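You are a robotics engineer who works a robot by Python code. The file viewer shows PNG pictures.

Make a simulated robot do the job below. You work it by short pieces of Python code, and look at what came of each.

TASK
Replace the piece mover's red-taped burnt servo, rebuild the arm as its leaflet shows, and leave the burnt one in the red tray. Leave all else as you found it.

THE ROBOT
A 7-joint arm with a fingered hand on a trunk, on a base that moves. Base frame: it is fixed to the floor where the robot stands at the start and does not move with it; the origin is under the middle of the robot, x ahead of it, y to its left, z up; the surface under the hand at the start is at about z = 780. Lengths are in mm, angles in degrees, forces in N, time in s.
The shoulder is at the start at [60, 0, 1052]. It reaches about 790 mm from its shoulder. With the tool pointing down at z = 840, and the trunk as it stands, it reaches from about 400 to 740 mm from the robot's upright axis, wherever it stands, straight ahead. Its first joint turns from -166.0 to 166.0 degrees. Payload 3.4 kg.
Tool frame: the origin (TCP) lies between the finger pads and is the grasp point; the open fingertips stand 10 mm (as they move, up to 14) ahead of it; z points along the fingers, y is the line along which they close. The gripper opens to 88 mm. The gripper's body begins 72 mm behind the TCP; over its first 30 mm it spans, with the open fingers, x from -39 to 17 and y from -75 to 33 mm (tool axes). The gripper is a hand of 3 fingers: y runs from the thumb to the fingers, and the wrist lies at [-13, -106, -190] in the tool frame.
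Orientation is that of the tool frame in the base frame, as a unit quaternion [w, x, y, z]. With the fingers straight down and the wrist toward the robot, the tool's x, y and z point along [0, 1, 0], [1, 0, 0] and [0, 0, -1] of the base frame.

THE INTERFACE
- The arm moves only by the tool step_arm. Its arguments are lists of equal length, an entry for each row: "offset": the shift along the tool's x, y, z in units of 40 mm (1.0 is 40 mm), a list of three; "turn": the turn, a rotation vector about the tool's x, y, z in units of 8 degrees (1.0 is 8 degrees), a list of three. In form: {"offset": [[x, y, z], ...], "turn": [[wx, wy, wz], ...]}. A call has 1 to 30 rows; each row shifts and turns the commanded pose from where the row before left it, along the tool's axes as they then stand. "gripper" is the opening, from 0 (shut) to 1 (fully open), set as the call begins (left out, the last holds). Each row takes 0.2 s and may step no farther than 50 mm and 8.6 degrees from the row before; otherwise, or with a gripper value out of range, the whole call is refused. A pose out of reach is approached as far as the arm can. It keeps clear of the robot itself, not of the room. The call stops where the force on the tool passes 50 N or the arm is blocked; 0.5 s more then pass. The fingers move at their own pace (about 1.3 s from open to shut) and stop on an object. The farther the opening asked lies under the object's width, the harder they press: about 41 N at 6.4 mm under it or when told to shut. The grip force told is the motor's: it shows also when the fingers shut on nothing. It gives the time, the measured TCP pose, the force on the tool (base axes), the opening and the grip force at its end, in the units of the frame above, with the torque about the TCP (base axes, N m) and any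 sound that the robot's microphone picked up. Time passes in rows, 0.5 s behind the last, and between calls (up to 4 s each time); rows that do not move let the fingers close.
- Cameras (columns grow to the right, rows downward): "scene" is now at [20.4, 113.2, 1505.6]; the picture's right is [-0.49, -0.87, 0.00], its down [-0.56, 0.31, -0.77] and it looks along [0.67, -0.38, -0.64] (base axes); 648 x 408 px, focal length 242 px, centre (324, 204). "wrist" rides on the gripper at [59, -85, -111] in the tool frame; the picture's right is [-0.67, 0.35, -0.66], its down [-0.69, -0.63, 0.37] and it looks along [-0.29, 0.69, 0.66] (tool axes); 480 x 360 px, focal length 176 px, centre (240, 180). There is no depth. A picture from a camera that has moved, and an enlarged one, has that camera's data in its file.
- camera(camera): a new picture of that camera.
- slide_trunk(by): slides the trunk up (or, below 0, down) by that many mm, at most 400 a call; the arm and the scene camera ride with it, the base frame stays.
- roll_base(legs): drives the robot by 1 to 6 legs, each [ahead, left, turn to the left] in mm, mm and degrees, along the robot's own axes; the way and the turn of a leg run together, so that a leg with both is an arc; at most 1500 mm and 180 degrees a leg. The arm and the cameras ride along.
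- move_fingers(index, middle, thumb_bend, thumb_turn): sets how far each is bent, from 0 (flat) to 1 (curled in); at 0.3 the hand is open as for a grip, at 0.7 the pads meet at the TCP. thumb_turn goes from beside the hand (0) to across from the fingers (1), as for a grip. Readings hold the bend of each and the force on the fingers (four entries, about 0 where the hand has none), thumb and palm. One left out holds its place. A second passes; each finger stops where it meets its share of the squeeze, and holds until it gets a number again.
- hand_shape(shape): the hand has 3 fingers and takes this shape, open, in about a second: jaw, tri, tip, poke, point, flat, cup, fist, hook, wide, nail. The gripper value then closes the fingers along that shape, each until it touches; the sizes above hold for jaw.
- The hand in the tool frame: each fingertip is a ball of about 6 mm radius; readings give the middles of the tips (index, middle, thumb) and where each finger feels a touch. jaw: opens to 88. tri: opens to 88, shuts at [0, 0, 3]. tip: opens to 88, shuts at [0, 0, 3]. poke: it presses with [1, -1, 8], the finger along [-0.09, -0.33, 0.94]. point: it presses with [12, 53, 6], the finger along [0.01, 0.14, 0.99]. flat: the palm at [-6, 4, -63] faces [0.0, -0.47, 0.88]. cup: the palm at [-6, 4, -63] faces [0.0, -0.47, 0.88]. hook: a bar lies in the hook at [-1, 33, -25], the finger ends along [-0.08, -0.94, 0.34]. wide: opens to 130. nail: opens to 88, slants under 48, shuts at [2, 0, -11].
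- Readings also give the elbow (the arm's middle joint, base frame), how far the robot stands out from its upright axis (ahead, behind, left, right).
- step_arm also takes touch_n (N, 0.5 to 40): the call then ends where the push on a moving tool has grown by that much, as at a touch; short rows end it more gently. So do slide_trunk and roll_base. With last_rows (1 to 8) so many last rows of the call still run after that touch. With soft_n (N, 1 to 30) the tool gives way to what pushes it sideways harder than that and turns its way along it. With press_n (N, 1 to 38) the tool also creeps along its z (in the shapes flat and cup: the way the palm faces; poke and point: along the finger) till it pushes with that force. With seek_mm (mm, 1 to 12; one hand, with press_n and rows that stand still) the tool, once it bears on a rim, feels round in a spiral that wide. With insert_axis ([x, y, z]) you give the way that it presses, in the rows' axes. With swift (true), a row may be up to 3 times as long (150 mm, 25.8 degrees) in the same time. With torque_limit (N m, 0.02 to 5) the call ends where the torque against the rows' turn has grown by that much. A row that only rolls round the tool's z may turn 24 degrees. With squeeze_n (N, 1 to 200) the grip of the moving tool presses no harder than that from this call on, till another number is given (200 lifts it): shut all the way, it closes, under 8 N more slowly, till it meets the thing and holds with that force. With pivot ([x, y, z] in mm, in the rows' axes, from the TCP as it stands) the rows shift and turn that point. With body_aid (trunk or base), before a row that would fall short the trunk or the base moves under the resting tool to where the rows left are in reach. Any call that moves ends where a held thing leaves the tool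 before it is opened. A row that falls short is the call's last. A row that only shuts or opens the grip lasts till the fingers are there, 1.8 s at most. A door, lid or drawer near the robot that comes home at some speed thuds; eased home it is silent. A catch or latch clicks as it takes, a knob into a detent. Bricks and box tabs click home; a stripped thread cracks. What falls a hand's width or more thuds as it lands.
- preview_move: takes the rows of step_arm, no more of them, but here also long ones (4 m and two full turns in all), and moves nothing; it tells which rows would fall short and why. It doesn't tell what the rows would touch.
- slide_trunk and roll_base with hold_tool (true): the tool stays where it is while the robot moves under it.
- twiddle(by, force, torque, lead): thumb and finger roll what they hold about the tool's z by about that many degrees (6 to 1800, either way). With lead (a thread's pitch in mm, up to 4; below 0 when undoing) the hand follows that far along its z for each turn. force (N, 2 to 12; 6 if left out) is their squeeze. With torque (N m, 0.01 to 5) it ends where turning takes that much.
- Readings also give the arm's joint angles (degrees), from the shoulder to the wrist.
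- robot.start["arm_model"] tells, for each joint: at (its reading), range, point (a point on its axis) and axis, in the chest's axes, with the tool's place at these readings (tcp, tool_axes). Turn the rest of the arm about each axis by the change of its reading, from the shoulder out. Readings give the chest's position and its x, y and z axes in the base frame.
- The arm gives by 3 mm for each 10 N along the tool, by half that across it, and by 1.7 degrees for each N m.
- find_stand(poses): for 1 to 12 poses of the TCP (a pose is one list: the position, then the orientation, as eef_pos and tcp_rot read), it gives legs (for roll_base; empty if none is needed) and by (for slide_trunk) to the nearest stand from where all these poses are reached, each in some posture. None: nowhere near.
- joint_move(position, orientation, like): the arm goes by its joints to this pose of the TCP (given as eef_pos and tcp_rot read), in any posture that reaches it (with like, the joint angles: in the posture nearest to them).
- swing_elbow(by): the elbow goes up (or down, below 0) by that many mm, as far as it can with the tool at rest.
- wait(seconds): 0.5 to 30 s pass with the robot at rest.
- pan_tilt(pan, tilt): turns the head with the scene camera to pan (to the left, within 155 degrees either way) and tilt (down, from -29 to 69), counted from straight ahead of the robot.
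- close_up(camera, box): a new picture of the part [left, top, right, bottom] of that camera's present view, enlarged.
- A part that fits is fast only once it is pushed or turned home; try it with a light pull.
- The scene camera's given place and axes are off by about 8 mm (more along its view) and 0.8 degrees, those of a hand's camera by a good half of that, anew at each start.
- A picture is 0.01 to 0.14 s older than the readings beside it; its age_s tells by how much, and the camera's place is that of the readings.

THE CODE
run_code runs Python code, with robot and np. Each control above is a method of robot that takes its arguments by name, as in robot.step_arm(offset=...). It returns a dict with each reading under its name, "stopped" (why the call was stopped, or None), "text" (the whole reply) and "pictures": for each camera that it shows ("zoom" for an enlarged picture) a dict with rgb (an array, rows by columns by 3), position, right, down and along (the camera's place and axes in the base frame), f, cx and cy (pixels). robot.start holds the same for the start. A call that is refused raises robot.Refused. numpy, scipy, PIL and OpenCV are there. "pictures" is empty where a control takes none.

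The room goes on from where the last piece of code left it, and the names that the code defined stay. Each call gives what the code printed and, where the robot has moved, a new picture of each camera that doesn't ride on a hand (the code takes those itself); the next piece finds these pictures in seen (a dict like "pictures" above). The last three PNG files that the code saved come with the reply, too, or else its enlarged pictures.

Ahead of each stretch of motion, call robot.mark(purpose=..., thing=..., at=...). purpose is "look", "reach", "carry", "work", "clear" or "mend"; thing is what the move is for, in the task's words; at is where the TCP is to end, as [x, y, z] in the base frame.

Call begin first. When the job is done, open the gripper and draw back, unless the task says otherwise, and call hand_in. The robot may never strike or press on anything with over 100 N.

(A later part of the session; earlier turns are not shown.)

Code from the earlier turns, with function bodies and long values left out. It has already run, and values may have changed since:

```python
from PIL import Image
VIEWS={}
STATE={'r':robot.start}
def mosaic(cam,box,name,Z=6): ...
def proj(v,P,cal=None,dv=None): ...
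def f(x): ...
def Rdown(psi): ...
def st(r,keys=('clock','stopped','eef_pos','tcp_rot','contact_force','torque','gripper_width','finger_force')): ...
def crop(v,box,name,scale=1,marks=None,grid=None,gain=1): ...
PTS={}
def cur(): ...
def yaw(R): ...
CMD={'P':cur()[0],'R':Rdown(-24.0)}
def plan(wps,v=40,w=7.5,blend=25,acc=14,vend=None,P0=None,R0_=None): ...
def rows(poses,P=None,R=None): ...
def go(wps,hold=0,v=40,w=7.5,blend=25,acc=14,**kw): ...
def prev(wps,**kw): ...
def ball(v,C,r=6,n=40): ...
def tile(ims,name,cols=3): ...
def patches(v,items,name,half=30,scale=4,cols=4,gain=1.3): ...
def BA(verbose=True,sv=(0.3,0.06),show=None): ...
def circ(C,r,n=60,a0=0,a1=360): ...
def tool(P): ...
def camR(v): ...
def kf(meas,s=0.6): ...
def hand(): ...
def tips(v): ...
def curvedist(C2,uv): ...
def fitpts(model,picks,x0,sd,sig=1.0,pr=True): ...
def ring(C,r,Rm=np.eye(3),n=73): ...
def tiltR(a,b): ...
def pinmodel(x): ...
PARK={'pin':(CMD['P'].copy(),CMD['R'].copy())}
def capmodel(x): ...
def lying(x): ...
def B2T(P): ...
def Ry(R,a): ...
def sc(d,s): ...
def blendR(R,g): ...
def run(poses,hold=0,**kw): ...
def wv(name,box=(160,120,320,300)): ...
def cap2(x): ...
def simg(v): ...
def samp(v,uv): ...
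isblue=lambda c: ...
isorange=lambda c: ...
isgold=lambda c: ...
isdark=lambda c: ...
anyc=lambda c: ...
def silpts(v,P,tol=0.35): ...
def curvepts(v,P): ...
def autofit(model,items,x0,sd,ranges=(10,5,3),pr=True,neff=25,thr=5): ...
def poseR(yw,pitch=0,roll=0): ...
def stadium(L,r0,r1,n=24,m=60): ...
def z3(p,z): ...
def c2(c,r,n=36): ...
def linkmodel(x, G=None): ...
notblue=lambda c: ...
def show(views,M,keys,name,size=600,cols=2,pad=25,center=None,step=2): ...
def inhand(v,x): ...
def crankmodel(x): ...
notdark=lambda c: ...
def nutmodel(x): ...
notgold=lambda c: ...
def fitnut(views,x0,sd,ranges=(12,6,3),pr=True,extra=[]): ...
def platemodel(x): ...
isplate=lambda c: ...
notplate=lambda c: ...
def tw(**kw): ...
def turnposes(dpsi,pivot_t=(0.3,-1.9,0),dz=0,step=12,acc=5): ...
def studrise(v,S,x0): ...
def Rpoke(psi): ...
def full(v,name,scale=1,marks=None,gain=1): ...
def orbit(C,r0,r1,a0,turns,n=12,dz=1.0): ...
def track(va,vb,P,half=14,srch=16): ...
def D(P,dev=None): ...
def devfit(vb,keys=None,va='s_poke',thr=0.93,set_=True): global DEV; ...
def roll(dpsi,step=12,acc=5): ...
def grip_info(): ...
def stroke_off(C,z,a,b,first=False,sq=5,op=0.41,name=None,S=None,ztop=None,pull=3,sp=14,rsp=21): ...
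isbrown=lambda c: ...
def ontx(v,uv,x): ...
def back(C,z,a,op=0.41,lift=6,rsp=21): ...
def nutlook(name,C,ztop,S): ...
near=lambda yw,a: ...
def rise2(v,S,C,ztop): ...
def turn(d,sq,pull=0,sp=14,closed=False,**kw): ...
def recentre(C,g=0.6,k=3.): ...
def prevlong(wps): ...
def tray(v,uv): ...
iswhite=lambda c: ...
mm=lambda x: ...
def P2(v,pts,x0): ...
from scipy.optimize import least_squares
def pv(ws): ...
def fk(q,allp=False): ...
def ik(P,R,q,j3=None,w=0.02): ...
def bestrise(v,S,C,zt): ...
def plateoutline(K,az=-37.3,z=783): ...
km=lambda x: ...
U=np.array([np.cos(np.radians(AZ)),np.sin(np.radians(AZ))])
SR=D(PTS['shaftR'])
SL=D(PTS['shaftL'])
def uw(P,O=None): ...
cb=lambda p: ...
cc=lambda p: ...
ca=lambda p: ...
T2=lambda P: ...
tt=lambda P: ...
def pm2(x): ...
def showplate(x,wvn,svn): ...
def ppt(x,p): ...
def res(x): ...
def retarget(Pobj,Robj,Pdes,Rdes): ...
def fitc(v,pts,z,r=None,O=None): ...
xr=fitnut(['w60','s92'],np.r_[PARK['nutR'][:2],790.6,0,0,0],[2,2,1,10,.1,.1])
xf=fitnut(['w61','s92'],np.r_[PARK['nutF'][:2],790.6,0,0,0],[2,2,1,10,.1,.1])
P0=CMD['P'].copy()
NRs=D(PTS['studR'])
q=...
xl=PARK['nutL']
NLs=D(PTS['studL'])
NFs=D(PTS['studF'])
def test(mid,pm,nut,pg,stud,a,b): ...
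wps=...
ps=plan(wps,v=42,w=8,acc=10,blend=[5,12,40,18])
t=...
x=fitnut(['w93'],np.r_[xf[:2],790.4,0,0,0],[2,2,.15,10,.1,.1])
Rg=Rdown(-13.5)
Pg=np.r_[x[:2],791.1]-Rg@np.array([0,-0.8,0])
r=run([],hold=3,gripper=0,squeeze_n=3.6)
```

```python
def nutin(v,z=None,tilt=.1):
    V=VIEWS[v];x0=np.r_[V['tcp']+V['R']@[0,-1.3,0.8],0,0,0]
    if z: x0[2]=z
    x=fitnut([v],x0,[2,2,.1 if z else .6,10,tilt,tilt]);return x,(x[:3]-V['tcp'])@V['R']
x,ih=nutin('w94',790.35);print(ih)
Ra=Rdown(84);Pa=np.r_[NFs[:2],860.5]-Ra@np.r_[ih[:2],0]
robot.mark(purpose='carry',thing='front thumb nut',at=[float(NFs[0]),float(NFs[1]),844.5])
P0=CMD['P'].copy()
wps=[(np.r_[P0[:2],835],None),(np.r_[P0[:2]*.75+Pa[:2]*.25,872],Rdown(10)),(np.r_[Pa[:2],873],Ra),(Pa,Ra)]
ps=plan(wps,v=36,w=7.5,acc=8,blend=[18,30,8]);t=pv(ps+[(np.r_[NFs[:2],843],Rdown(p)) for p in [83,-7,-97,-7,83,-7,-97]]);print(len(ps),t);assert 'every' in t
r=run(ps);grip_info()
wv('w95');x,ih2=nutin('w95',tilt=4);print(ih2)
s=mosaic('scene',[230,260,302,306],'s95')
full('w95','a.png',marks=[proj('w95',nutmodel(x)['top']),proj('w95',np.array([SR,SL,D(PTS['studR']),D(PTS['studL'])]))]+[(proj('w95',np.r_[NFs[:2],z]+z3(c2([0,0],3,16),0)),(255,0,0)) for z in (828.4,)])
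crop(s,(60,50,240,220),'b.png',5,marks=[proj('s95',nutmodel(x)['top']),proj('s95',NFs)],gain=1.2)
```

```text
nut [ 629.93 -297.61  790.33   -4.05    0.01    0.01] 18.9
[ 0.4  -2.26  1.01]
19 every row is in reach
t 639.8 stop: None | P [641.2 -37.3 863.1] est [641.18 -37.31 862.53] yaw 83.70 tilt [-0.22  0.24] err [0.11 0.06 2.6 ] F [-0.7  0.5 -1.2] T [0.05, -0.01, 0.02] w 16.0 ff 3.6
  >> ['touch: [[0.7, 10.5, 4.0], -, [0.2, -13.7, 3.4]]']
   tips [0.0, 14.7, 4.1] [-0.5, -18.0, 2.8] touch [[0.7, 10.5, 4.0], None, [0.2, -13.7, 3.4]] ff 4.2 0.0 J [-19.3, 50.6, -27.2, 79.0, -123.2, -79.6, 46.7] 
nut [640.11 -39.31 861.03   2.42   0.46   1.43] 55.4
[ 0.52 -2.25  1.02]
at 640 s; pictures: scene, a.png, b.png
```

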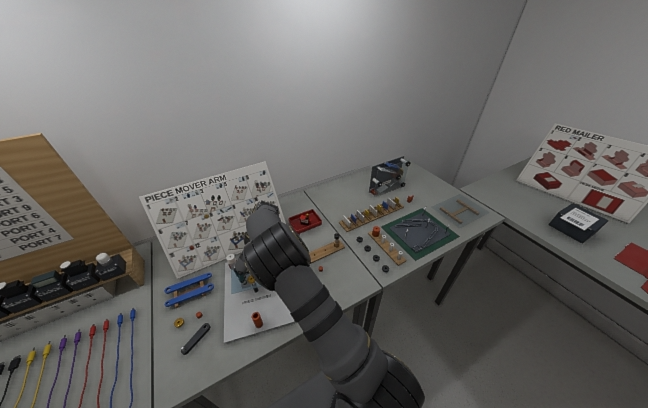

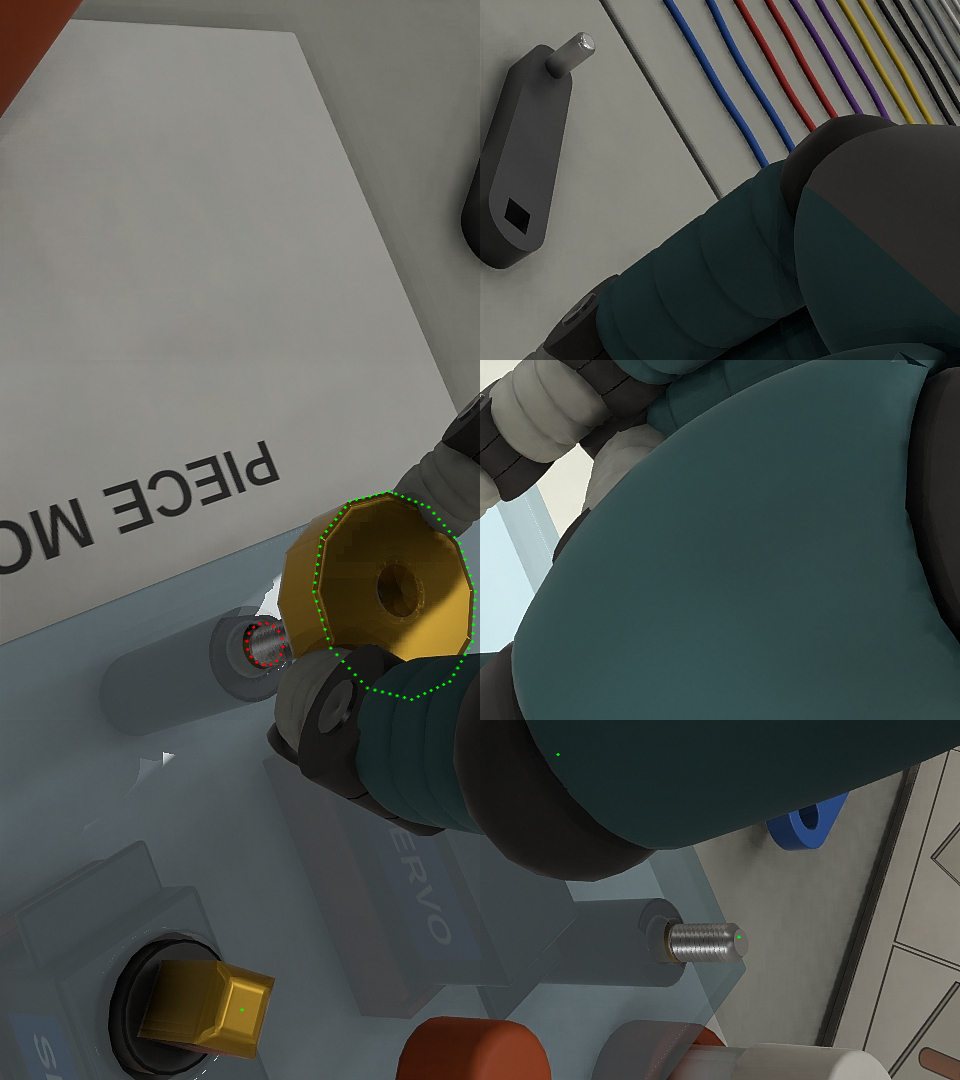

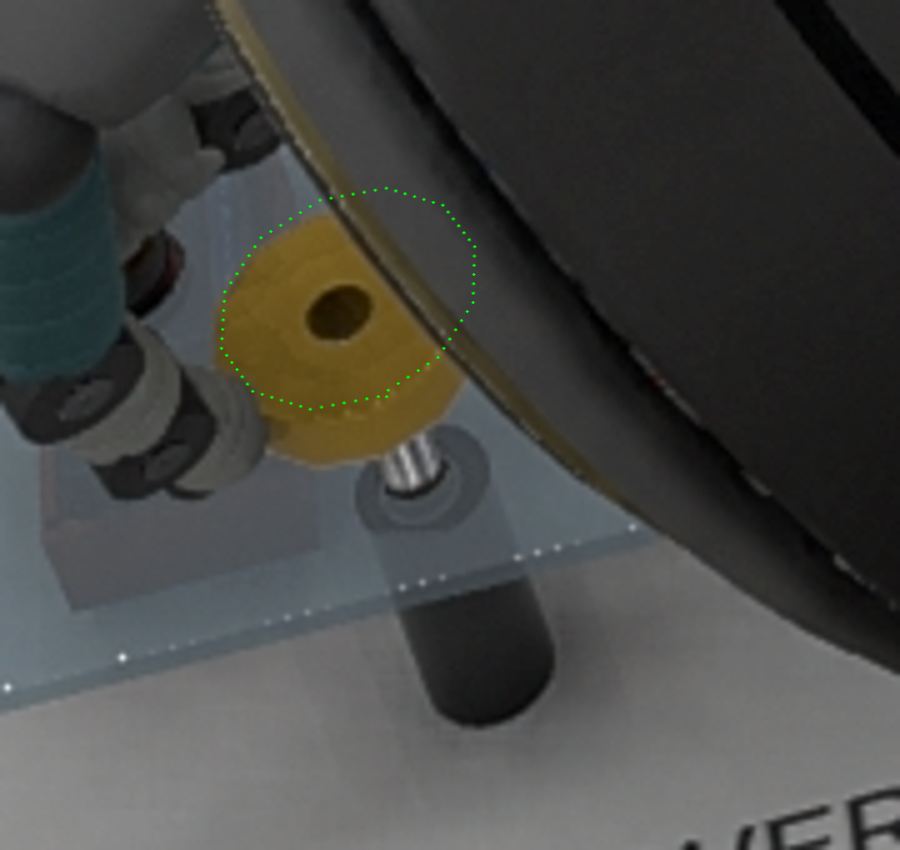

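```python
a=crop('w95',(200,590,320,710),None,6,grid=10,gain=1.5);b=crop('w95',(650,880,770,1000),None,6,grid=10,gain=1.3)
c=crop('w95',(180,950,300,1070),None,6,grid=10,gain=1.2);d=crop('s95',(105,95,165,155),None,12,grid=10,gain=1.3)
Image.fromarray(np.vstack([np.hstack([a,b]),np.hstack([c,d])])).save('a.png')
SR2=SR+np.array([-0.84,0.28,0])
```

```text
at 640 s; pictures: a.png
```

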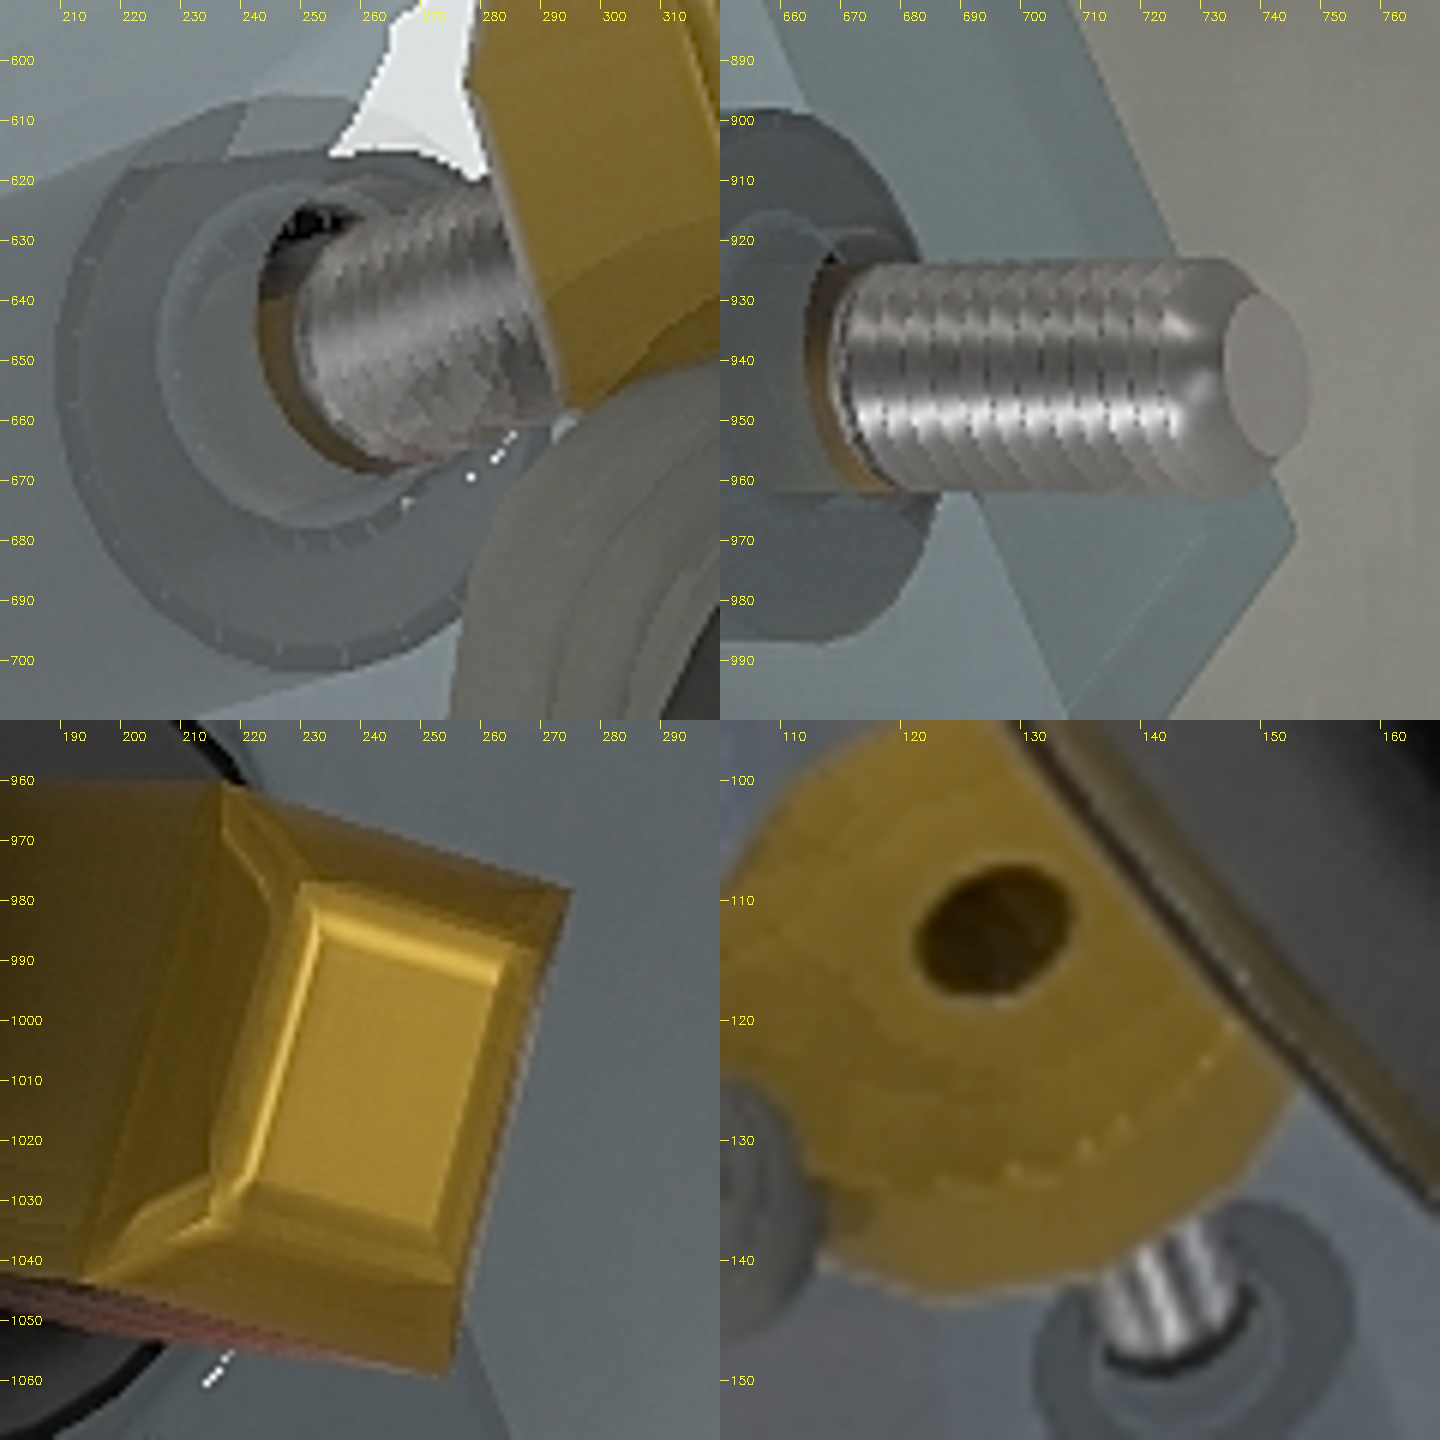

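```python
def handfix(wvn,wobs,held=(),sd=1.3,extra=None):
    """wobs: (P,uv) of fixed points in the wrist view; held: (P_est, scene view, uv) of points that ride with the hand"""
    def f(d):
        dv=np.r_[d[:3],d[3:]]
        o=[(proj(wvn,P,dv=dv)-uv)/1.5 for P,uv in wobs]+[(proj(sv,np.array(P)+d[:3])-uv)/.5 for P,sv,uv in held]
        return np.r_[np.concatenate(o),extra(dv) if extra else [],d[:3]/sd,d[3:]/0.12]
    s=least_squares(f,np.zeros(6));print('fix',s.x.round(2),np.round(s.fun,1));return s.x
def ringleft(v,P,dv,r=3.0):
    q=proj(v,P+z3(c2([0,0],r,90),0),dv=dv);return q[:,0].min(),q[:,1].mean()
NLs=D(PTS['studL']);NFs=D(PTS['studF'])
for z in (827,828,829,830): print(z,ringleft('w95',np.r_[NLs[:2],z],None),ringleft('w95',np.r_[NFs[:2],z],None),proj('w95',NLs))
print(proj('s95',np.r_[NFs[:2],828.4]))
d=handfix('w95',[(NLs,(741,942.7)),(SR2,(242,1008.5))],[(x[:3],'s95',(127.8,112.5))])
for z in (827,828,829,830): print(z,ringleft('w95',np.r_[NLs[:2],z],d),ringleft('w95',np.r_[NFs[:2],z],d))
print('nut',x[:3]+d[:3],'stud',NFs)
```

```text
827 (np.float64(658.7438593093275), np.float64(937.6716381410407)) (np.float64(242.0702110081031), np.float64(645.8916987093518)) [739.04 937.05]
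828 (np.float64(663.1254171808183), np.float64(937.637578311264)) (np.float64(245.60279134458835), np.float64(644.6101971754581)) [739.04 937.05]
829 (np.float64(667.5381091333163), np.float64(937.6032801968031)) (np.float64(249.1659044444786), np.float64(643.3177559816626)) [739.04 937.05]
830 (np.float64(671.9822681946624), np.float64(937.5687412882629)) (np.float64(252.75994787662327), np.float64(642.0142344310336)) [739.04 937.05]
[142.62 143.63]
fix [-0.15  1.03 -0.83 -0.19 -0.04 -0.01] [ 1.6 -1.3 -1.7  1.5  1.9 -1.1 -0.1  0.8 -0.6 -1.6 -0.3 -0.1]
827 (np.float64(662.5318984758744), np.float64(940.8737945438364)) (np.float64(244.28716744959007), np.float64(648.034903201682))
828 (np.float64(666.9487290985828), np.float64(940.8728422930025)) (np.float64(247.84660732025083), np.float64(646.7770141286097))
829 (np.float64(671.397200828778), np.float64(940.8718851717401)) (np.float64(251.43711093707913), np.float64(645.5082835280668))
830 (np.float64(675.8776548925653), np.float64(940.8709231483115)) (np.float64(255.05908672898732), np.float64(644.2285706161312))
nut [639.95 -38.28 860.2 ] stud [640.46 -39.56 841.96]
at 640 s; pictures: none, as the robot has not moved
```

```python
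CMD['P']=VIEWS['w95']['tcp']+d[:3];CMD['var']=0.25**2
P0=CMD['P'].copy();xy=P0[:2]+[0.75,-1.35]
r=run([(np.r_[xy,z],CMD['R']) for z in (858,855,852.5,850.5,848.5,846.5,845,843.8,843)],touch_n=2);grip_info();print(r['text'].count('sound'))
wv('w96');print(rise2('w96',PTS['studF'],NFs,844));x,ih3=nutin('w96',tilt=4);print(ih3)
crop('w96',(260,400,620,760),'a.png',2.5,gain=1.3)
```

```text
t 642.0 stop: stopped in row 8: the force on the tool changed by as much as was asked; the commanded pose now lies on the row's line, as far along as the tool got | P [642.4 -37.4 846.9] est [641.48 -37.46 846.9 ] yaw 83.58 tilt [-0.11  0.12] err [0.92 0.06 3.9 ] F [-1.5 -0.3 -0.7] T [0.0, 0.01, 0.03] w 16.1 ff 3.9
  >> ['touch: [[-0.7, 11.5, 4.5], -, [1.1, -13.4, 3.9]]']
   tips [0.0, 14.7, 4.1] [0.6, -18.4, 2.9] touch [[-0.7, 11.5, 4.5], None, [1.1, -13.4, 3.9]] ff 3.8 0.0 J [-18.8, 52.7, -26.7, 78.4, -122.5, -78.5, 45.7] 
0
(np.float64(1.5978708505410444), [(49.1, 843.78), (49.1, 843.78), (50.3, 843.81)])
nut [640.14 -39.87 845.54   2.14  -1.26   1.72] 42.4
[ 1.3  -2.38  1.22]
at 642 s; pictures: scene, a.png
```

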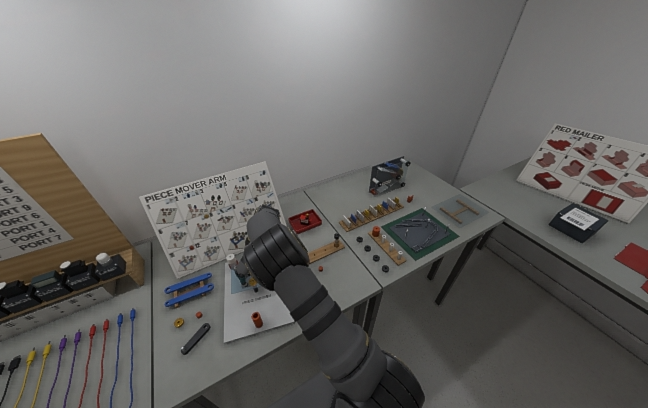

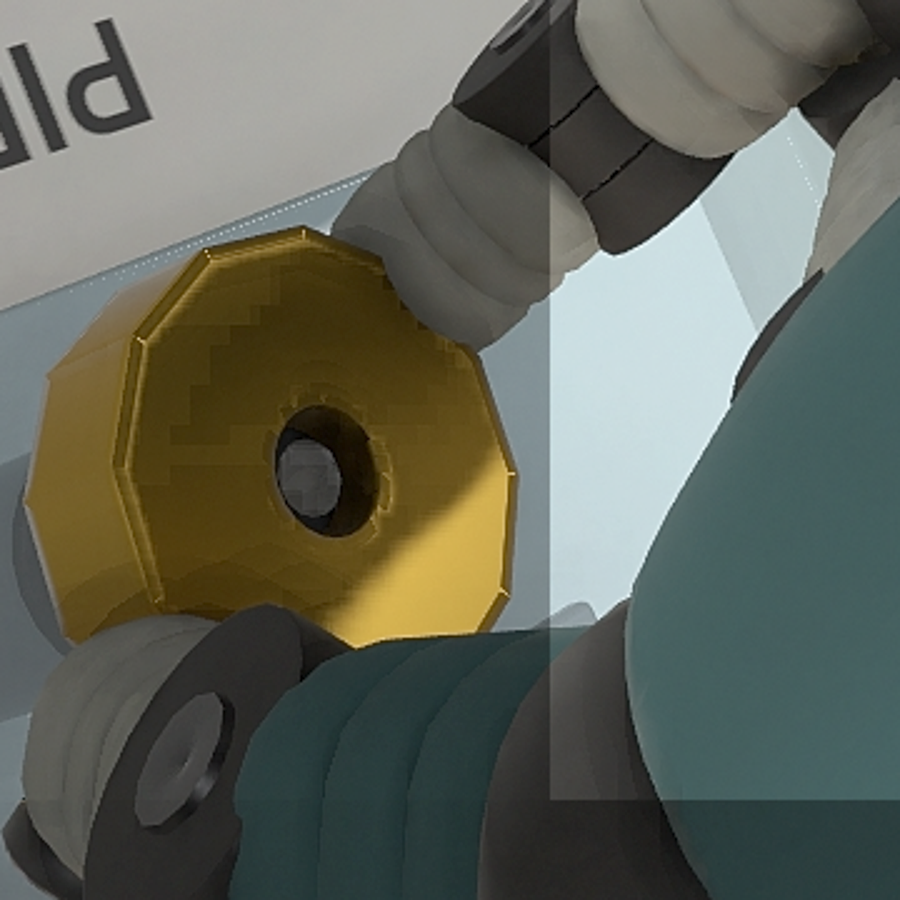

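```python
CF=NFs[:2].copy()
def setfromnut(C,ztop,ih,g=1.0):
    Pn=np.r_[C[:2],ztop]-CMD['R']@ih;CMD['P']=CMD['P']+g*(Pn-CMD['P']);CMD['var']=0.12**2
setfromnut(CF,843.8,ih3);print(CMD['P'])
robot.mark(purpose='work',thing='front thumb nut',at=[float(CF[0]),float(CF[1]),841])
ps=turnposes(-178,pivot_t=(0.8,-2.3,0),dz=-1.2,step=8.4);t=pv(ps);print(len(ps),t);assert 'every' in t
r=run(ps,torque_limit=0.3);grip_info();print(r['text'].count('sound'))
wv('wG0');zt,yw=bestrise('wG0',PTS['studF'],CF,843.3);x,ih=nutin('wG0');print(ih)
crop('wG0',(260,400,620,760),'a.png',2.5,gain=1.3)
```

```text
[642.   -37.34 845.02]
23 every row is in reach
t 647.1 stop: None | P [640.1 -42.4 846.1] est [640.   -41.78 843.82] yaw -93.67 tilt [0.12 0.11] err [ 0.1  -0.62  2.28] F [-1.2  1.6  1.7] T [0.0, 0.03, 0.01] w 16.9 ff 3.7
  >> ['touch: [[0.4, 10.0, 3.6], -, [-0.2, -13.8, 2.8]]']
   tips [0.7, 14.2, 4.1] [0.3, -19.4, 2.2] touch [[0.4, 10.0, 3.6], None, [-0.2, -13.8, 2.8]] ff 3.8 0.0 J [-46.6, 43.8, -25.8, 94.4, -24.5, 51.9, 113.0] 
0
    RISE 13.1 [(90.4, 843.34), (90.0, 843.35), (40.0, 843.95)]
nut [641.07 -39.29 844.08  13.45  -0.    -0.  ] 40.7
[ 0.82 -2.81  1.22]
at 647 s; pictures: scene, a.png
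```

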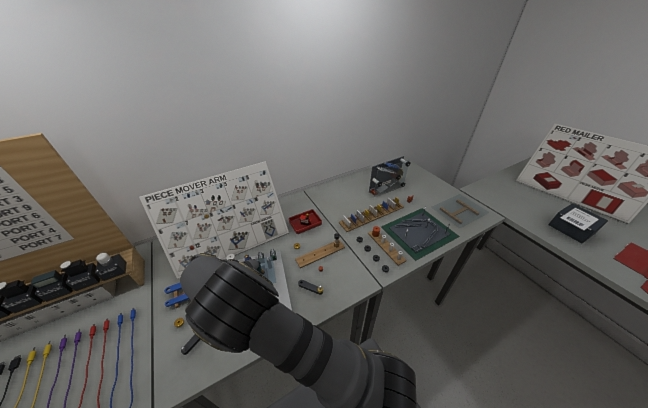

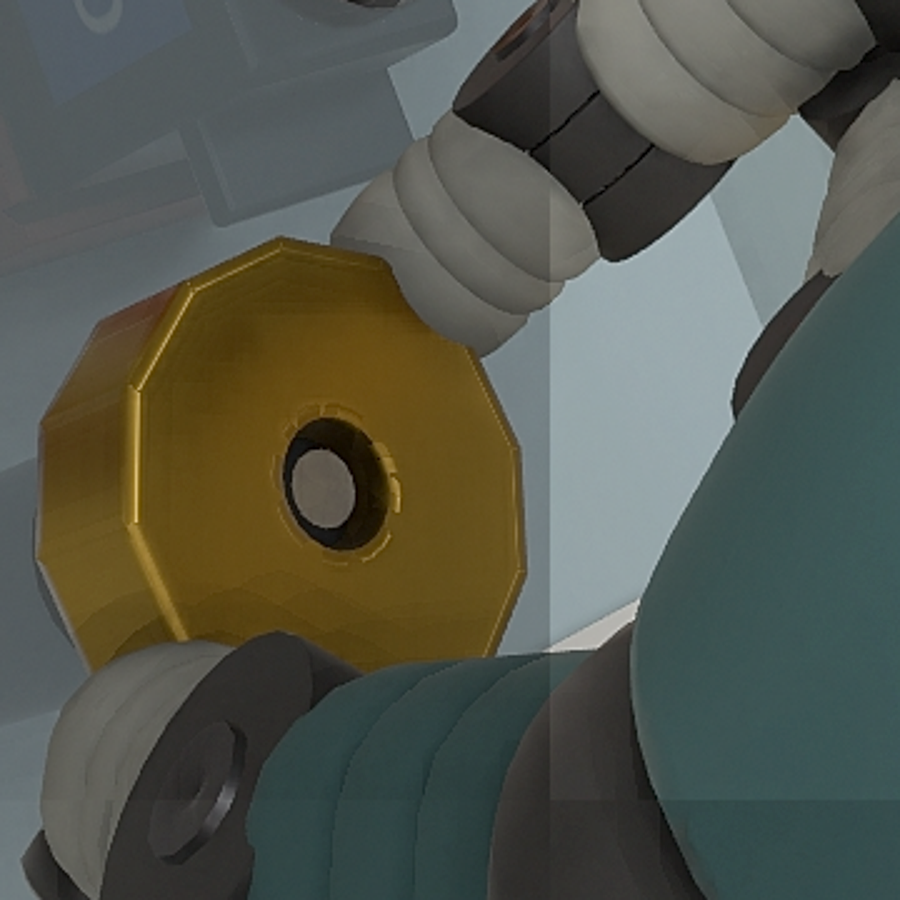

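```python
def down_strokes(tag,i0,C,S,zt,ih,a,b,n,sq=4,zstop=840.45,sp=14):
    for i in range(i0,i0+n):
        F=np.array(STATE['r']['contact_force'])
        setfromnut(C,zt,ih,0.7);CMD['P']=CMD['P']-0.7*F*[.15,.15,.3]
        d=min(a-b,(zt-839.98)*360)
        back(C,max(zt+0.4,840.9),a)
        CMD['var']=0.12**2
        r=turn(-d,sq,sp=sp,torque_limit=0.25)
        nm=f'{tag}{i}';wv(nm);z0=zt;zt,yw=bestrise(nm,S,C,zt-d/360*.95);x,ih=nutin(nm);print('    ih',ih,'dz %.2f'%(zt-z0),r['text'].count('sound'))
        if r['stopped'] or zt<zstop or np.linalg.norm(r['contact_force'])>7 or not r.get('touch') or z0-zt<0.15: break
    q=proj(nm,np.r_[C,842]);crop(nm,(q[0]-130,q[1]-130,q[0]+130,q[1]+130),'a.png',3,gain=1.3)
    return i,zt,ih
i,zt,ih=down_strokes('wG',1,CF,PTS['studF'],zt,ih,83,-97,4)
```

```text
t 650.5 stop: None | P [640.8 -39.6 844.3] est [640.56 -39.57 843.9 ] yaw 83.12 tilt [0. 0.] err [ 0.34 -0.04  0.56] F [-0.3 -0.9  0.4] T [0.02, -0.01, -0.03] w 35.4 ff 0.1
t 652.0 stop: None | P [640.9 -38.3 845.9] est [640.57 -39.52 843.99] yaw 83.23 tilt [-0.11  0.01] err [0.34 1.27 2.  ] F [0.1  1.18 0.26] T [0.01, 0.01, 0.0] w 17.8 ff 4.0
  >> ['touch: [[-1.0, 12.0, 3.9], -, [0.4, -12.9, 3.6]]']
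t 655.5 stop: None | P [639.8 -40.7 843.2] est [640.35 -39.86 843.76] yaw -97.00 tilt [ 0.22 -0.13] err [-0.77 -1.18 -0.79] F [ 0.5 -2.1  0.1] T [-0.01, -0.01, 0.03] w 21.7 ff 4.1
  >> ['touch: [[-0.4, 12.2, 3.6], -, [0.9, -13.0, 1.3]]']
   tips [0.0, 15.2, 4.0] [-0.3, -18.0, 1.5] touch [[-0.4, 12.2, 3.6], None, [0.9, -13.0, 1.3]] ff 5.1 0.0 J [-51.7, 47.2, -32.8, 92.5, -16.4, 53.1, 110.6] 
    RISE 14.1 [(106.7, 842.74), (107.2, 842.74), (15.6, 843.8)]
nut [640.37 -39.63 842.59  14.79   0.     0.  ] 47.1
    ih [ 0.07 -0.45  1.08] dz -0.60 0
t 658.7 stop: None | P [640.9 -39.1 843.7] est [640.59 -39.43 843.3 ] yaw 83.00 tilt [0. 0.] err [0.44 0.46 0.56] F [ 0.8  0.7 -0.2] T [0.0, -0.02, 0.01] w 36.6 ff 0.0
t 660.3 stop: None | P [640.8 -39.5 843.2] est [640.6  -39.43 843.3 ] yaw 82.89 tilt [ 0.11 -0.01] err [ 0.21 -0.07 -0.1 ] F [0.09 0.65 0.19] T [0.04, 0.01, -0.01] w 20.1 ff 4.2
  >> ['touch: [[0.1, 12.2, 3.7], -, [0.4, -12.6, 1.6]]']
t 663.9 stop: None | P [641.3 -39.  843.9] est [640.6  -39.43 843.3 ] yaw -97.34 tilt [0.01 0.11] err [0.7  0.43 0.6 ] F [-2.  -2.5 -0.1] T [0.01, 0.01, -0.02] w 20.8 ff 4.6
  >> ['touch: [[-0.8, 13.2, 3.7], -, [1.0, -12.8, 2.3]]']
   tips [0.0, 15.9, 3.5] [0.6, -17.5, 2.1] touch [[-0.8, 13.2, 3.7], None, [1.0, -12.8, 2.3]] ff 4.9 0.0 J [-54.4, 48.9, -36.9, 92.0, -11.7, 53.2, 107.6] 
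    RISE 13.9 [(105.9, 842.29), (105.6, 842.3), (4.8, 843.84)]
nut [641.01 -38.97 841.82  14.27   0.01  -0.  ] 42.6
    ih [ 0.23 -0.04  1.27] dz -0.45 0
t 667.2 stop: None | P [641.1 -39.9 841.2] est [640.64 -39.66 842.26] yaw 82.89 tilt [0.01 0.11] err [ 0.64 -0.34 -1.49] F [-0.1  0.   0.2] T [-0.02, 0.02, 0.01] w 35.7 ff 0.1
t 668.7 stop: None | P [641.3 -39.8 841.4] est [640.67 -39.67 842.22] yaw 82.78 tilt [0. 0.] err [ 0.66 -0.14 -0.86] F [-0.12  0.77  0.17] T [-0.03, -0.03, 0.02] w 21.7 ff 3.9
  >> ['touch: [[-1.0, 13.5, 3.2], -, [1.0, -12.7, 1.8]]']
t 672.2 stop: None | P [639.9 -40.6 843.5] est [640.67 -39.67 842.22] yaw -97.45 tilt [-0.22  0.13] err [-0.77 -0.93  1.28] F [-2.9 -1.5  0. ] T [0.01, 0.0, 0.04] w 20.5 ff 4.1
  >> ['touch: [[1.3, 13.4, 4.0], -, [0.4, -13.9, 1.7]]']
   tips [0.0, 16.4, 3.4] [-0.2, -18.4, 2.3] touch [[1.3, 13.4, 4.0], None, [0.4, -13.9, 1.7]] ff 4.8 0.1 J [-56.9, 50.6, -40.4, 92.1, -7.7, 52.7, 104.9] 
    RISE 21.9 [(19.7, 840.53), (122.6, 841.81), (122.9, 841.82)]
nut [641.12 -40.14 842.57  23.54   0.     0.  ] 47.8
    ih [ 1.49 -0.24  0.75] dz -0.47 0
t 675.8 stop: None | P [641.3 -37.8 841.7] est [640.7  -39.05 842.07] yaw 83.12 tilt [0. 0.] err [ 0.84  1.76 -0.52] F [-0.7  0.5 -0.4] T [0.0, 0.01, 0.01] w 37.6 ff 0.0
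t 677.4 stop: None | P [641.4 -38.2 841.8] est [640.73 -39.02 842.06] yaw 83.00 tilt [0. 0.] err [ 0.7   0.85 -0.27] F [ 0.04 -0.49  0.17] T [0.0, 0.01, 0.01] w 21.3 ff 4.0
  >> ['touch: [[1.1, 12.8, 2.1], -, [1.0, -13.8, 3.1]]']
t 680.9 stop: None | P [639.5 -39.4 842.1] est [640.73 -39.02 842.06] yaw -97.00 tilt [-0.33  0.25] err [-1.23 -0.38  0.04] F [-2.7  1.2  0.9] T [0.01, 0.01, 0.05] w 22.5 ff 4.4
  >> ['touch: [[-0.9, 12.6, 2.4], -, [0.4, -11.8, 2.5]]']
   tips [0.4, 17.5, 3.2] [0.2, -17.1, 2.4] touch [[-0.9, 12.6, 2.4], None, [0.4, -11.8, 2.5]] ff 2.6 0.0 J [-58.0, 51.6, -42.1, 92.0, -5.6, 52.3, 103.2] 
    RISE 17.4 [(30.9, 840.67), (107.4, 841.4), (107.4, 841.4)]
nut [640.1  -39.58 841.56  17.76  -0.     0.  ] 46.5
    ih [0.38 0.11 0.64] dz -0.42 0
at 681 s; pictures: scene, a.png
```

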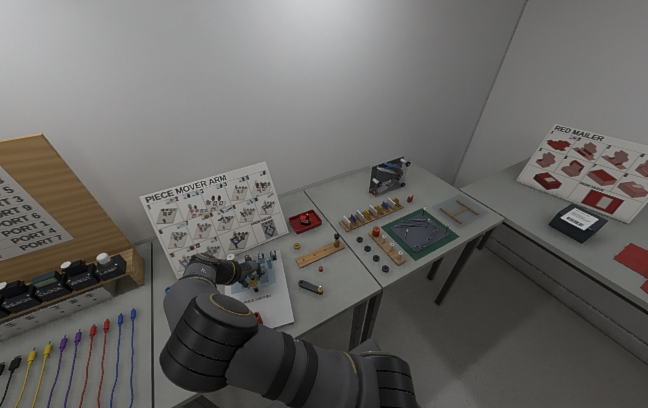

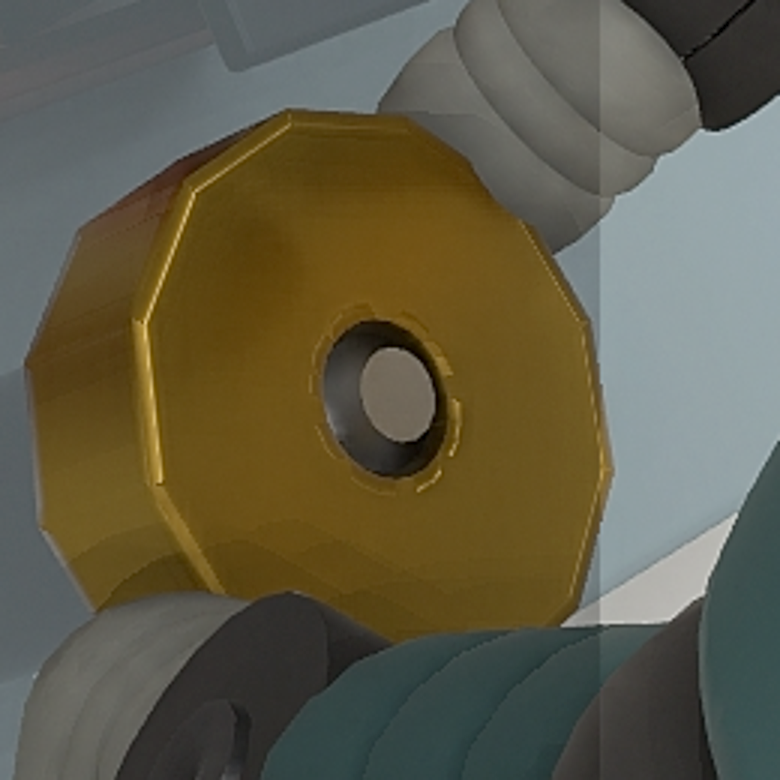

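```python
i,zt,ih=down_strokes('wG',5,CF,PTS['studF'],zt,ih,89,-101,2,zstop=840.3)
```

```text
t 684.4 stop: None | P [641.7 -39.1 842.1] est [640.8  -39.44 841.88] yaw 88.74 tilt [ 0.11 -0.12] err [1.24 0.46 0.3 ] F [-0.6  0.2 -0.9] T [-0.03, 0.01, 0.01] w 36.1 ff 0.0
t 685.9 stop: None | P [641.9 -39.2 842.1] est [640.85 -39.42 841.89] yaw 88.62 tilt [ 0.11 -0.12] err [1.1  0.24 0.22] F [ 0.01 -0.29 -0.11] T [0.03, 0.0, -0.01] w 19.4 ff 4.6
  >> ['touch: [[-0.2, 13.7, 4.7], -, [-0.2, -12.5, 3.3]]']
t 689.7 stop: None | P [640.3 -39.1 842.2] est [640.85 -39.42 841.89] yaw -101.14 tilt [-0.09  0.24] err [-0.55  0.32  0.31] F [-4.1  1.  -0.7] T [-0.01, 0.01, 0.03] w 20.5 ff 4.1
  >> ['touch: [[-1.4, 12.9, 3.0], -, [-0.5, -12.1, 3.1]]']
   tips [-0.4, 17.2, 3.0] [0.0, -16.7, 2.8] touch [[-1.4, 12.9, 3.0], None, [-0.5, -12.1, 3.1]] ff 4.0 0.0 J [-58.9, 54.0, -44.8, 89.5, -1.1, 55.6, 103.6] 
    RISE 12.2 [(70.4, 840.86), (70.4, 840.87), (69.3, 840.87)]
nut [640.32 -39.01 841.03  11.77   0.    -0.  ] 43.5
    ih [-0.18  0.18  1.03] dz -0.53 0
t 693.3 stop: None | P [640.7 -39.7 842.2] est [640.52 -39.6  841.52] yaw 88.97 tilt [ 0.11 -0.  ] err [ 0.24 -0.14  0.93] F [-1.1 -0.2  0.6] T [0.03, 0.0, 0.02] w 35.1 ff 0.1
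t 694.6 stop: None | P [640.9 -39.6 841.9] est [640.54 -39.6  841.54] yaw 88.85 tilt [ 0.11 -0.12] err [0.38 0.   0.38] F [-0.06 -0.05 -0.04] T [0.0, 0.02, 0.01] w 22.3 ff 3.8
  >> ['touch: [[0.4, 12.5, 3.0], -, [-0.7, -11.7, 1.8]]']
t 698.3 stop: None | P [640.6 -39.3 842.2] est [640.56 -39.52 841.72] yaw -101.02 tilt [ 0.23 -0.02] err [0.06 0.3  0.66] F [-1.9 -0.7  0.2] T [-0.02, 0.0, 0.03] w 21.0 ff 4.0
  >> ['touch: [[-0.3, 12.5, 2.8], -, [-1.4, -12.0, 2.4]]']
   tips [-0.3, 15.5, 3.2] [-1.0, -17.4, 2.6] touch [[-0.3, 12.5, 2.8], None, [-1.4, -12.0, 2.4]] ff 4.1 0.0 J [-58.9, 53.7, -44.4, 89.9, -1.9, 55.2, 104.3] 
    RISE 13.4 [(50.1, 840.41), (50.3, 840.42), (50.3, 840.42)]
nut [640.47 -38.97 840.43  13.59   0.01  -0.  ] 46.3
    ih [-0.13 -0.31  1.32] dz -0.45 0
at 698 s; pictures: scene, a.png
```

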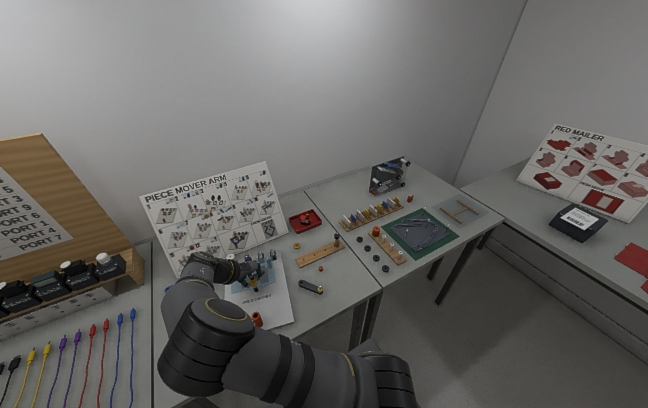

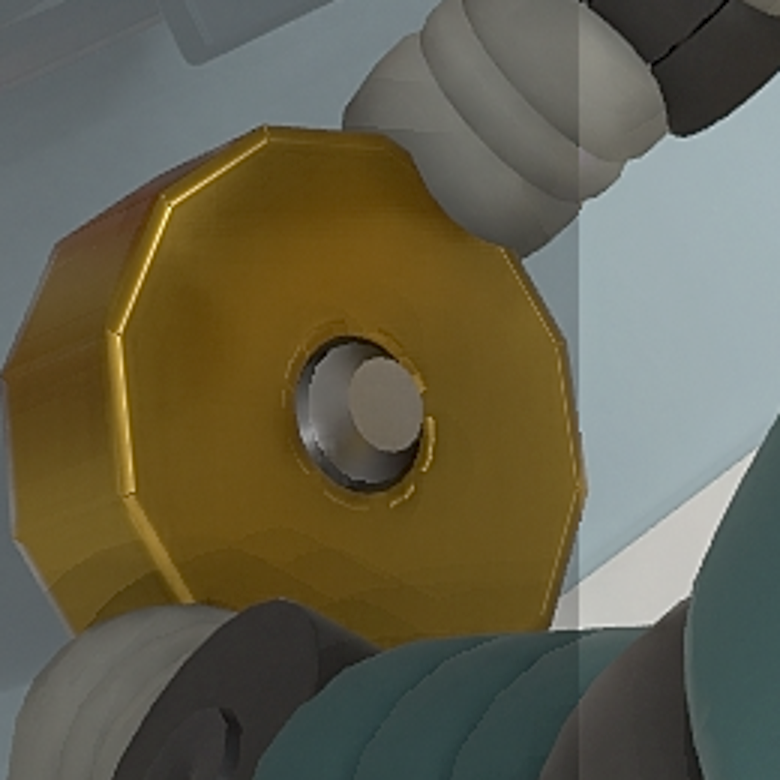

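```python
i,zt,ih=down_strokes('wG',7,CF,PTS['studF'],zt,ih,55,-100,1,zstop=839)
def firm(nm,C,S,zt,ih,a,d,sq=22,tl=0.15,z=840.6):
    F=np.array(STATE['r']['contact_force']);setfromnut(C,zt,ih,0.7);CMD['P']=CMD['P']-0.7*F*[.15,.15,.3]
    back(C,z,a);CMD['var']=0.12**2
    r=run([],hold=2,gripper=0,squeeze_n=sq);grip_info()
    wv(nm+'a');print('    start',bestrise(nm+'a',S,C,zt))
    r=run(roll(-d,4,3),torque_limit=tl);grip_info();print(r['text'].count('sound'),r.get('sound'))
    wv(nm);o=bestrise(nm,S,C,839.9)
    q=proj(nm,np.r_[C,842]);crop(nm,(q[0]-130,q[1]-130,q[0]+130,q[1]+130),'a.png',3,gain=1.3);return o
o=firm('wG8',CF,PTS['studF'],zt,ih,-5,92)
```

```text
t 701.6 stop: None | P [640.4 -40.3 842.9] est [640.44 -39.74 841.38] yaw 54.83 tilt [-0.03 -0.11] err [-0.06 -0.74  2.  ] F [-0.8  0.2  0.4] T [-0.01, 0.0, -0.01] w 34.9 ff 0.0
t 703.0 stop: None | P [640.7 -40.1 842.8] est [640.46 -39.76 841.45] yaw 54.83 tilt [-0.11  0.03] err [ 0.26 -0.36  1.42] F [0.14 0.11 0.3 ] T [-0.02, -0.03, 0.01] w 16.9 ff 4.2
  >> ['touch: [[-0.1, 12.8, 3.9], -, [-0.7, -12.1, 2.8]]']
t 706.4 stop: None | P [639.6 -39.7 840.8] est [640.46 -39.76 841.45] yaw -99.98 tilt [0.02 0.23] err [-0.86  0.06 -0.65] F [-2.6 -0.1  0.3] T [0.02, 0.04, 0.02] w 17.2 ff 4.1
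  >> ['touch: [[-0.2, 13.0, 3.9], -, [-0.3, -12.9, 1.7]]']
   tips [0.0, 15.5, 4.6] [-0.8, -15.9, 1.5] touch [[-0.2, 13.0, 3.9], None, [-0.3, -12.9, 1.7]] ff 4.3 0.0 J [-59.5, 54.1, -45.4, 90.3, -0.7, 54.3, 102.5] 
    RISE 24.0 [(44.7, 839.98), (44.7, 839.99), (5.2, 840.74)]
nut [639.5  -38.97 840.23  24.4   -0.    -0.  ] 45.2
    ih [-0.19 -0.14  0.77] dz -0.43 0
t 708.7 stop: None | P [641.4 -39.3 842.6] est [640.58 -39.53 840.86] yaw -5.27 tilt [ 0.16 -0.01] err [0.94 0.26 2.  ] F [0.1 0.7 0.8] T [-0.01, 0.0, 0.05] w 36.3 ff 0.1
t 710.6 stop: None | P [639.7 -39.2 841.6] est [640.54 -39.52 840.89] yaw -5.27 tilt [0.08 0.08] err [-0.88  0.33  0.74] F [-0.28  0.08  0.1 ] T [0.0, -0.01, -0.03] w 19.7 ff 22.2
  >> ['touch: [[0.8, 12.9, 3.7], -, [0.4, -12.1, 1.9]]']
   tips [0.7, 15.6, 3.3] [0.0, -15.7, 2.6] touch [[0.8, 12.9, 3.7], None, [0.4, -12.1, 1.9]] ff 20.2 0.0 J [-5.3, 27.4, 4.5, 119.3, -51.2, -5.2, 42.3] 
    RISE 28.3 [(35.1, 839.89), (36.2, 839.99), (35.5, 839.97)]
    start (839.99, np.float64(28.34677806415131))
t 717.5 stop: stopped in row 21: the torque grew by the amount asked; the commanded pose is now the measured one | P [639.3 -39.  841.6] est [639.3 -39.  841.6] yaw -80.24 tilt [-0.09 -0.24] err [-1.24  0.58  0.71] F [-1.5  1.5  0.9] T [-0.03, -0.01, 0.14] w 19.8 ff 22.0
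  >> ['touch: [[2.1, 12.2, 3.3], -, [1.9, -12.1, 2.5]]']
   tips [1.4, 15.1, 2.2] [2.1, -16.6, 1.4] touch [[2.1, 12.2, 3.3], None, [1.9, -12.1, 2.5]] ff 19.6 0.0 J [-65.3, 50.0, -49.0, 101.6, -2.7, 37.6, 88.0] 
0 None
    RISE 23.0 [(47.4, 839.85), (49.5, 839.92), (49.5, 839.92)]
at 717 s; pictures: scene, a.png
```

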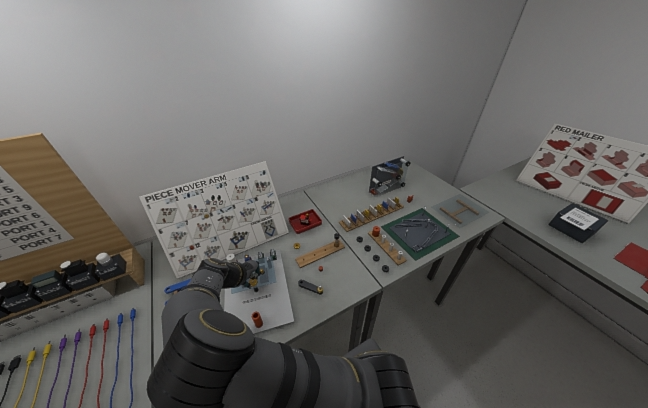

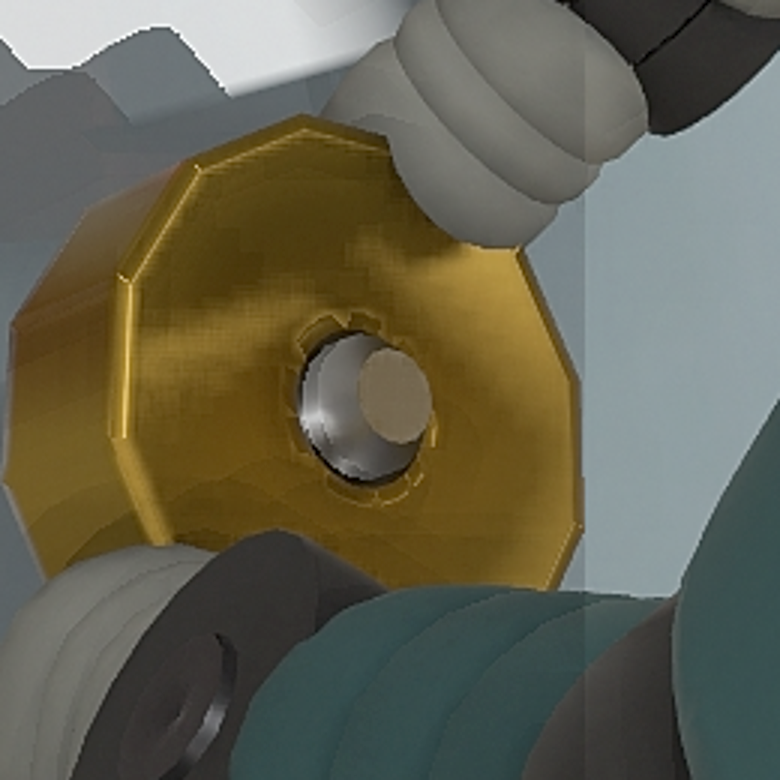

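```python
r=run(roll(-9,2.5,2),torque_limit=0.07);grip_info();print(r['text'].count('sound'))
wv('wG9');print(bestrise('wG9',PTS['studF'],CF,839.9),fitnut(['wG8'],[CF[0],CF[1],839.9,0,0,0],[2,2,.3,10,.1,.1]),fitnut(['wG9'],[CF[0],CF[1],839.9,0,0,0],[2,2,.3,10,.1,.1]))
ims=[crop(n,(260,440,560,740),None,2.5,gain=1.3) for n in('wG8','wG9')];Image.fromarray(np.hstack(ims)).save('a.png')
```

```text
t 718.9 stop: None | P [639.2 -38.9 841.5] est [639.69 -38.89 841.61] yaw -88.85 tilt [-0.22 -0.46] err [-0.49 -0.01 -0.11] F [-2.2  1.6  0. ] T [0.02, 0.01, 0.18] w 19.5 ff 21.2
  >> ['touch: [[2.9, 12.8, 3.0], -, [2.3, -11.3, 1.8]]']
   tips [1.4, 15.1, 2.2] [2.5, -16.2, 2.0] touch [[2.9, 12.8, 3.0], None, [2.3, -11.3, 1.8]] ff 19.3 0.0 J [-64.5, 52.9, -49.3, 96.8, 0.0, 45.2, 93.3] 
0
    RISE 16.1 [(52.3, 839.92), (52.2, 839.92), (47.2, 840.03)]
nut [640.28 -39.34 840.16  23.18  -0.01   0.01] 35.3
nut [640.26 -39.66 840.07  15.73  -0.     0.01] 31.9
(839.92, np.float64(16.065127029207712)) [640.28 -39.34 840.16  23.18  -0.01   0.01] [640.26 -39.66 840.07  15.73  -0.     0.01]
at 719 s; pictures: scene, a.png
```

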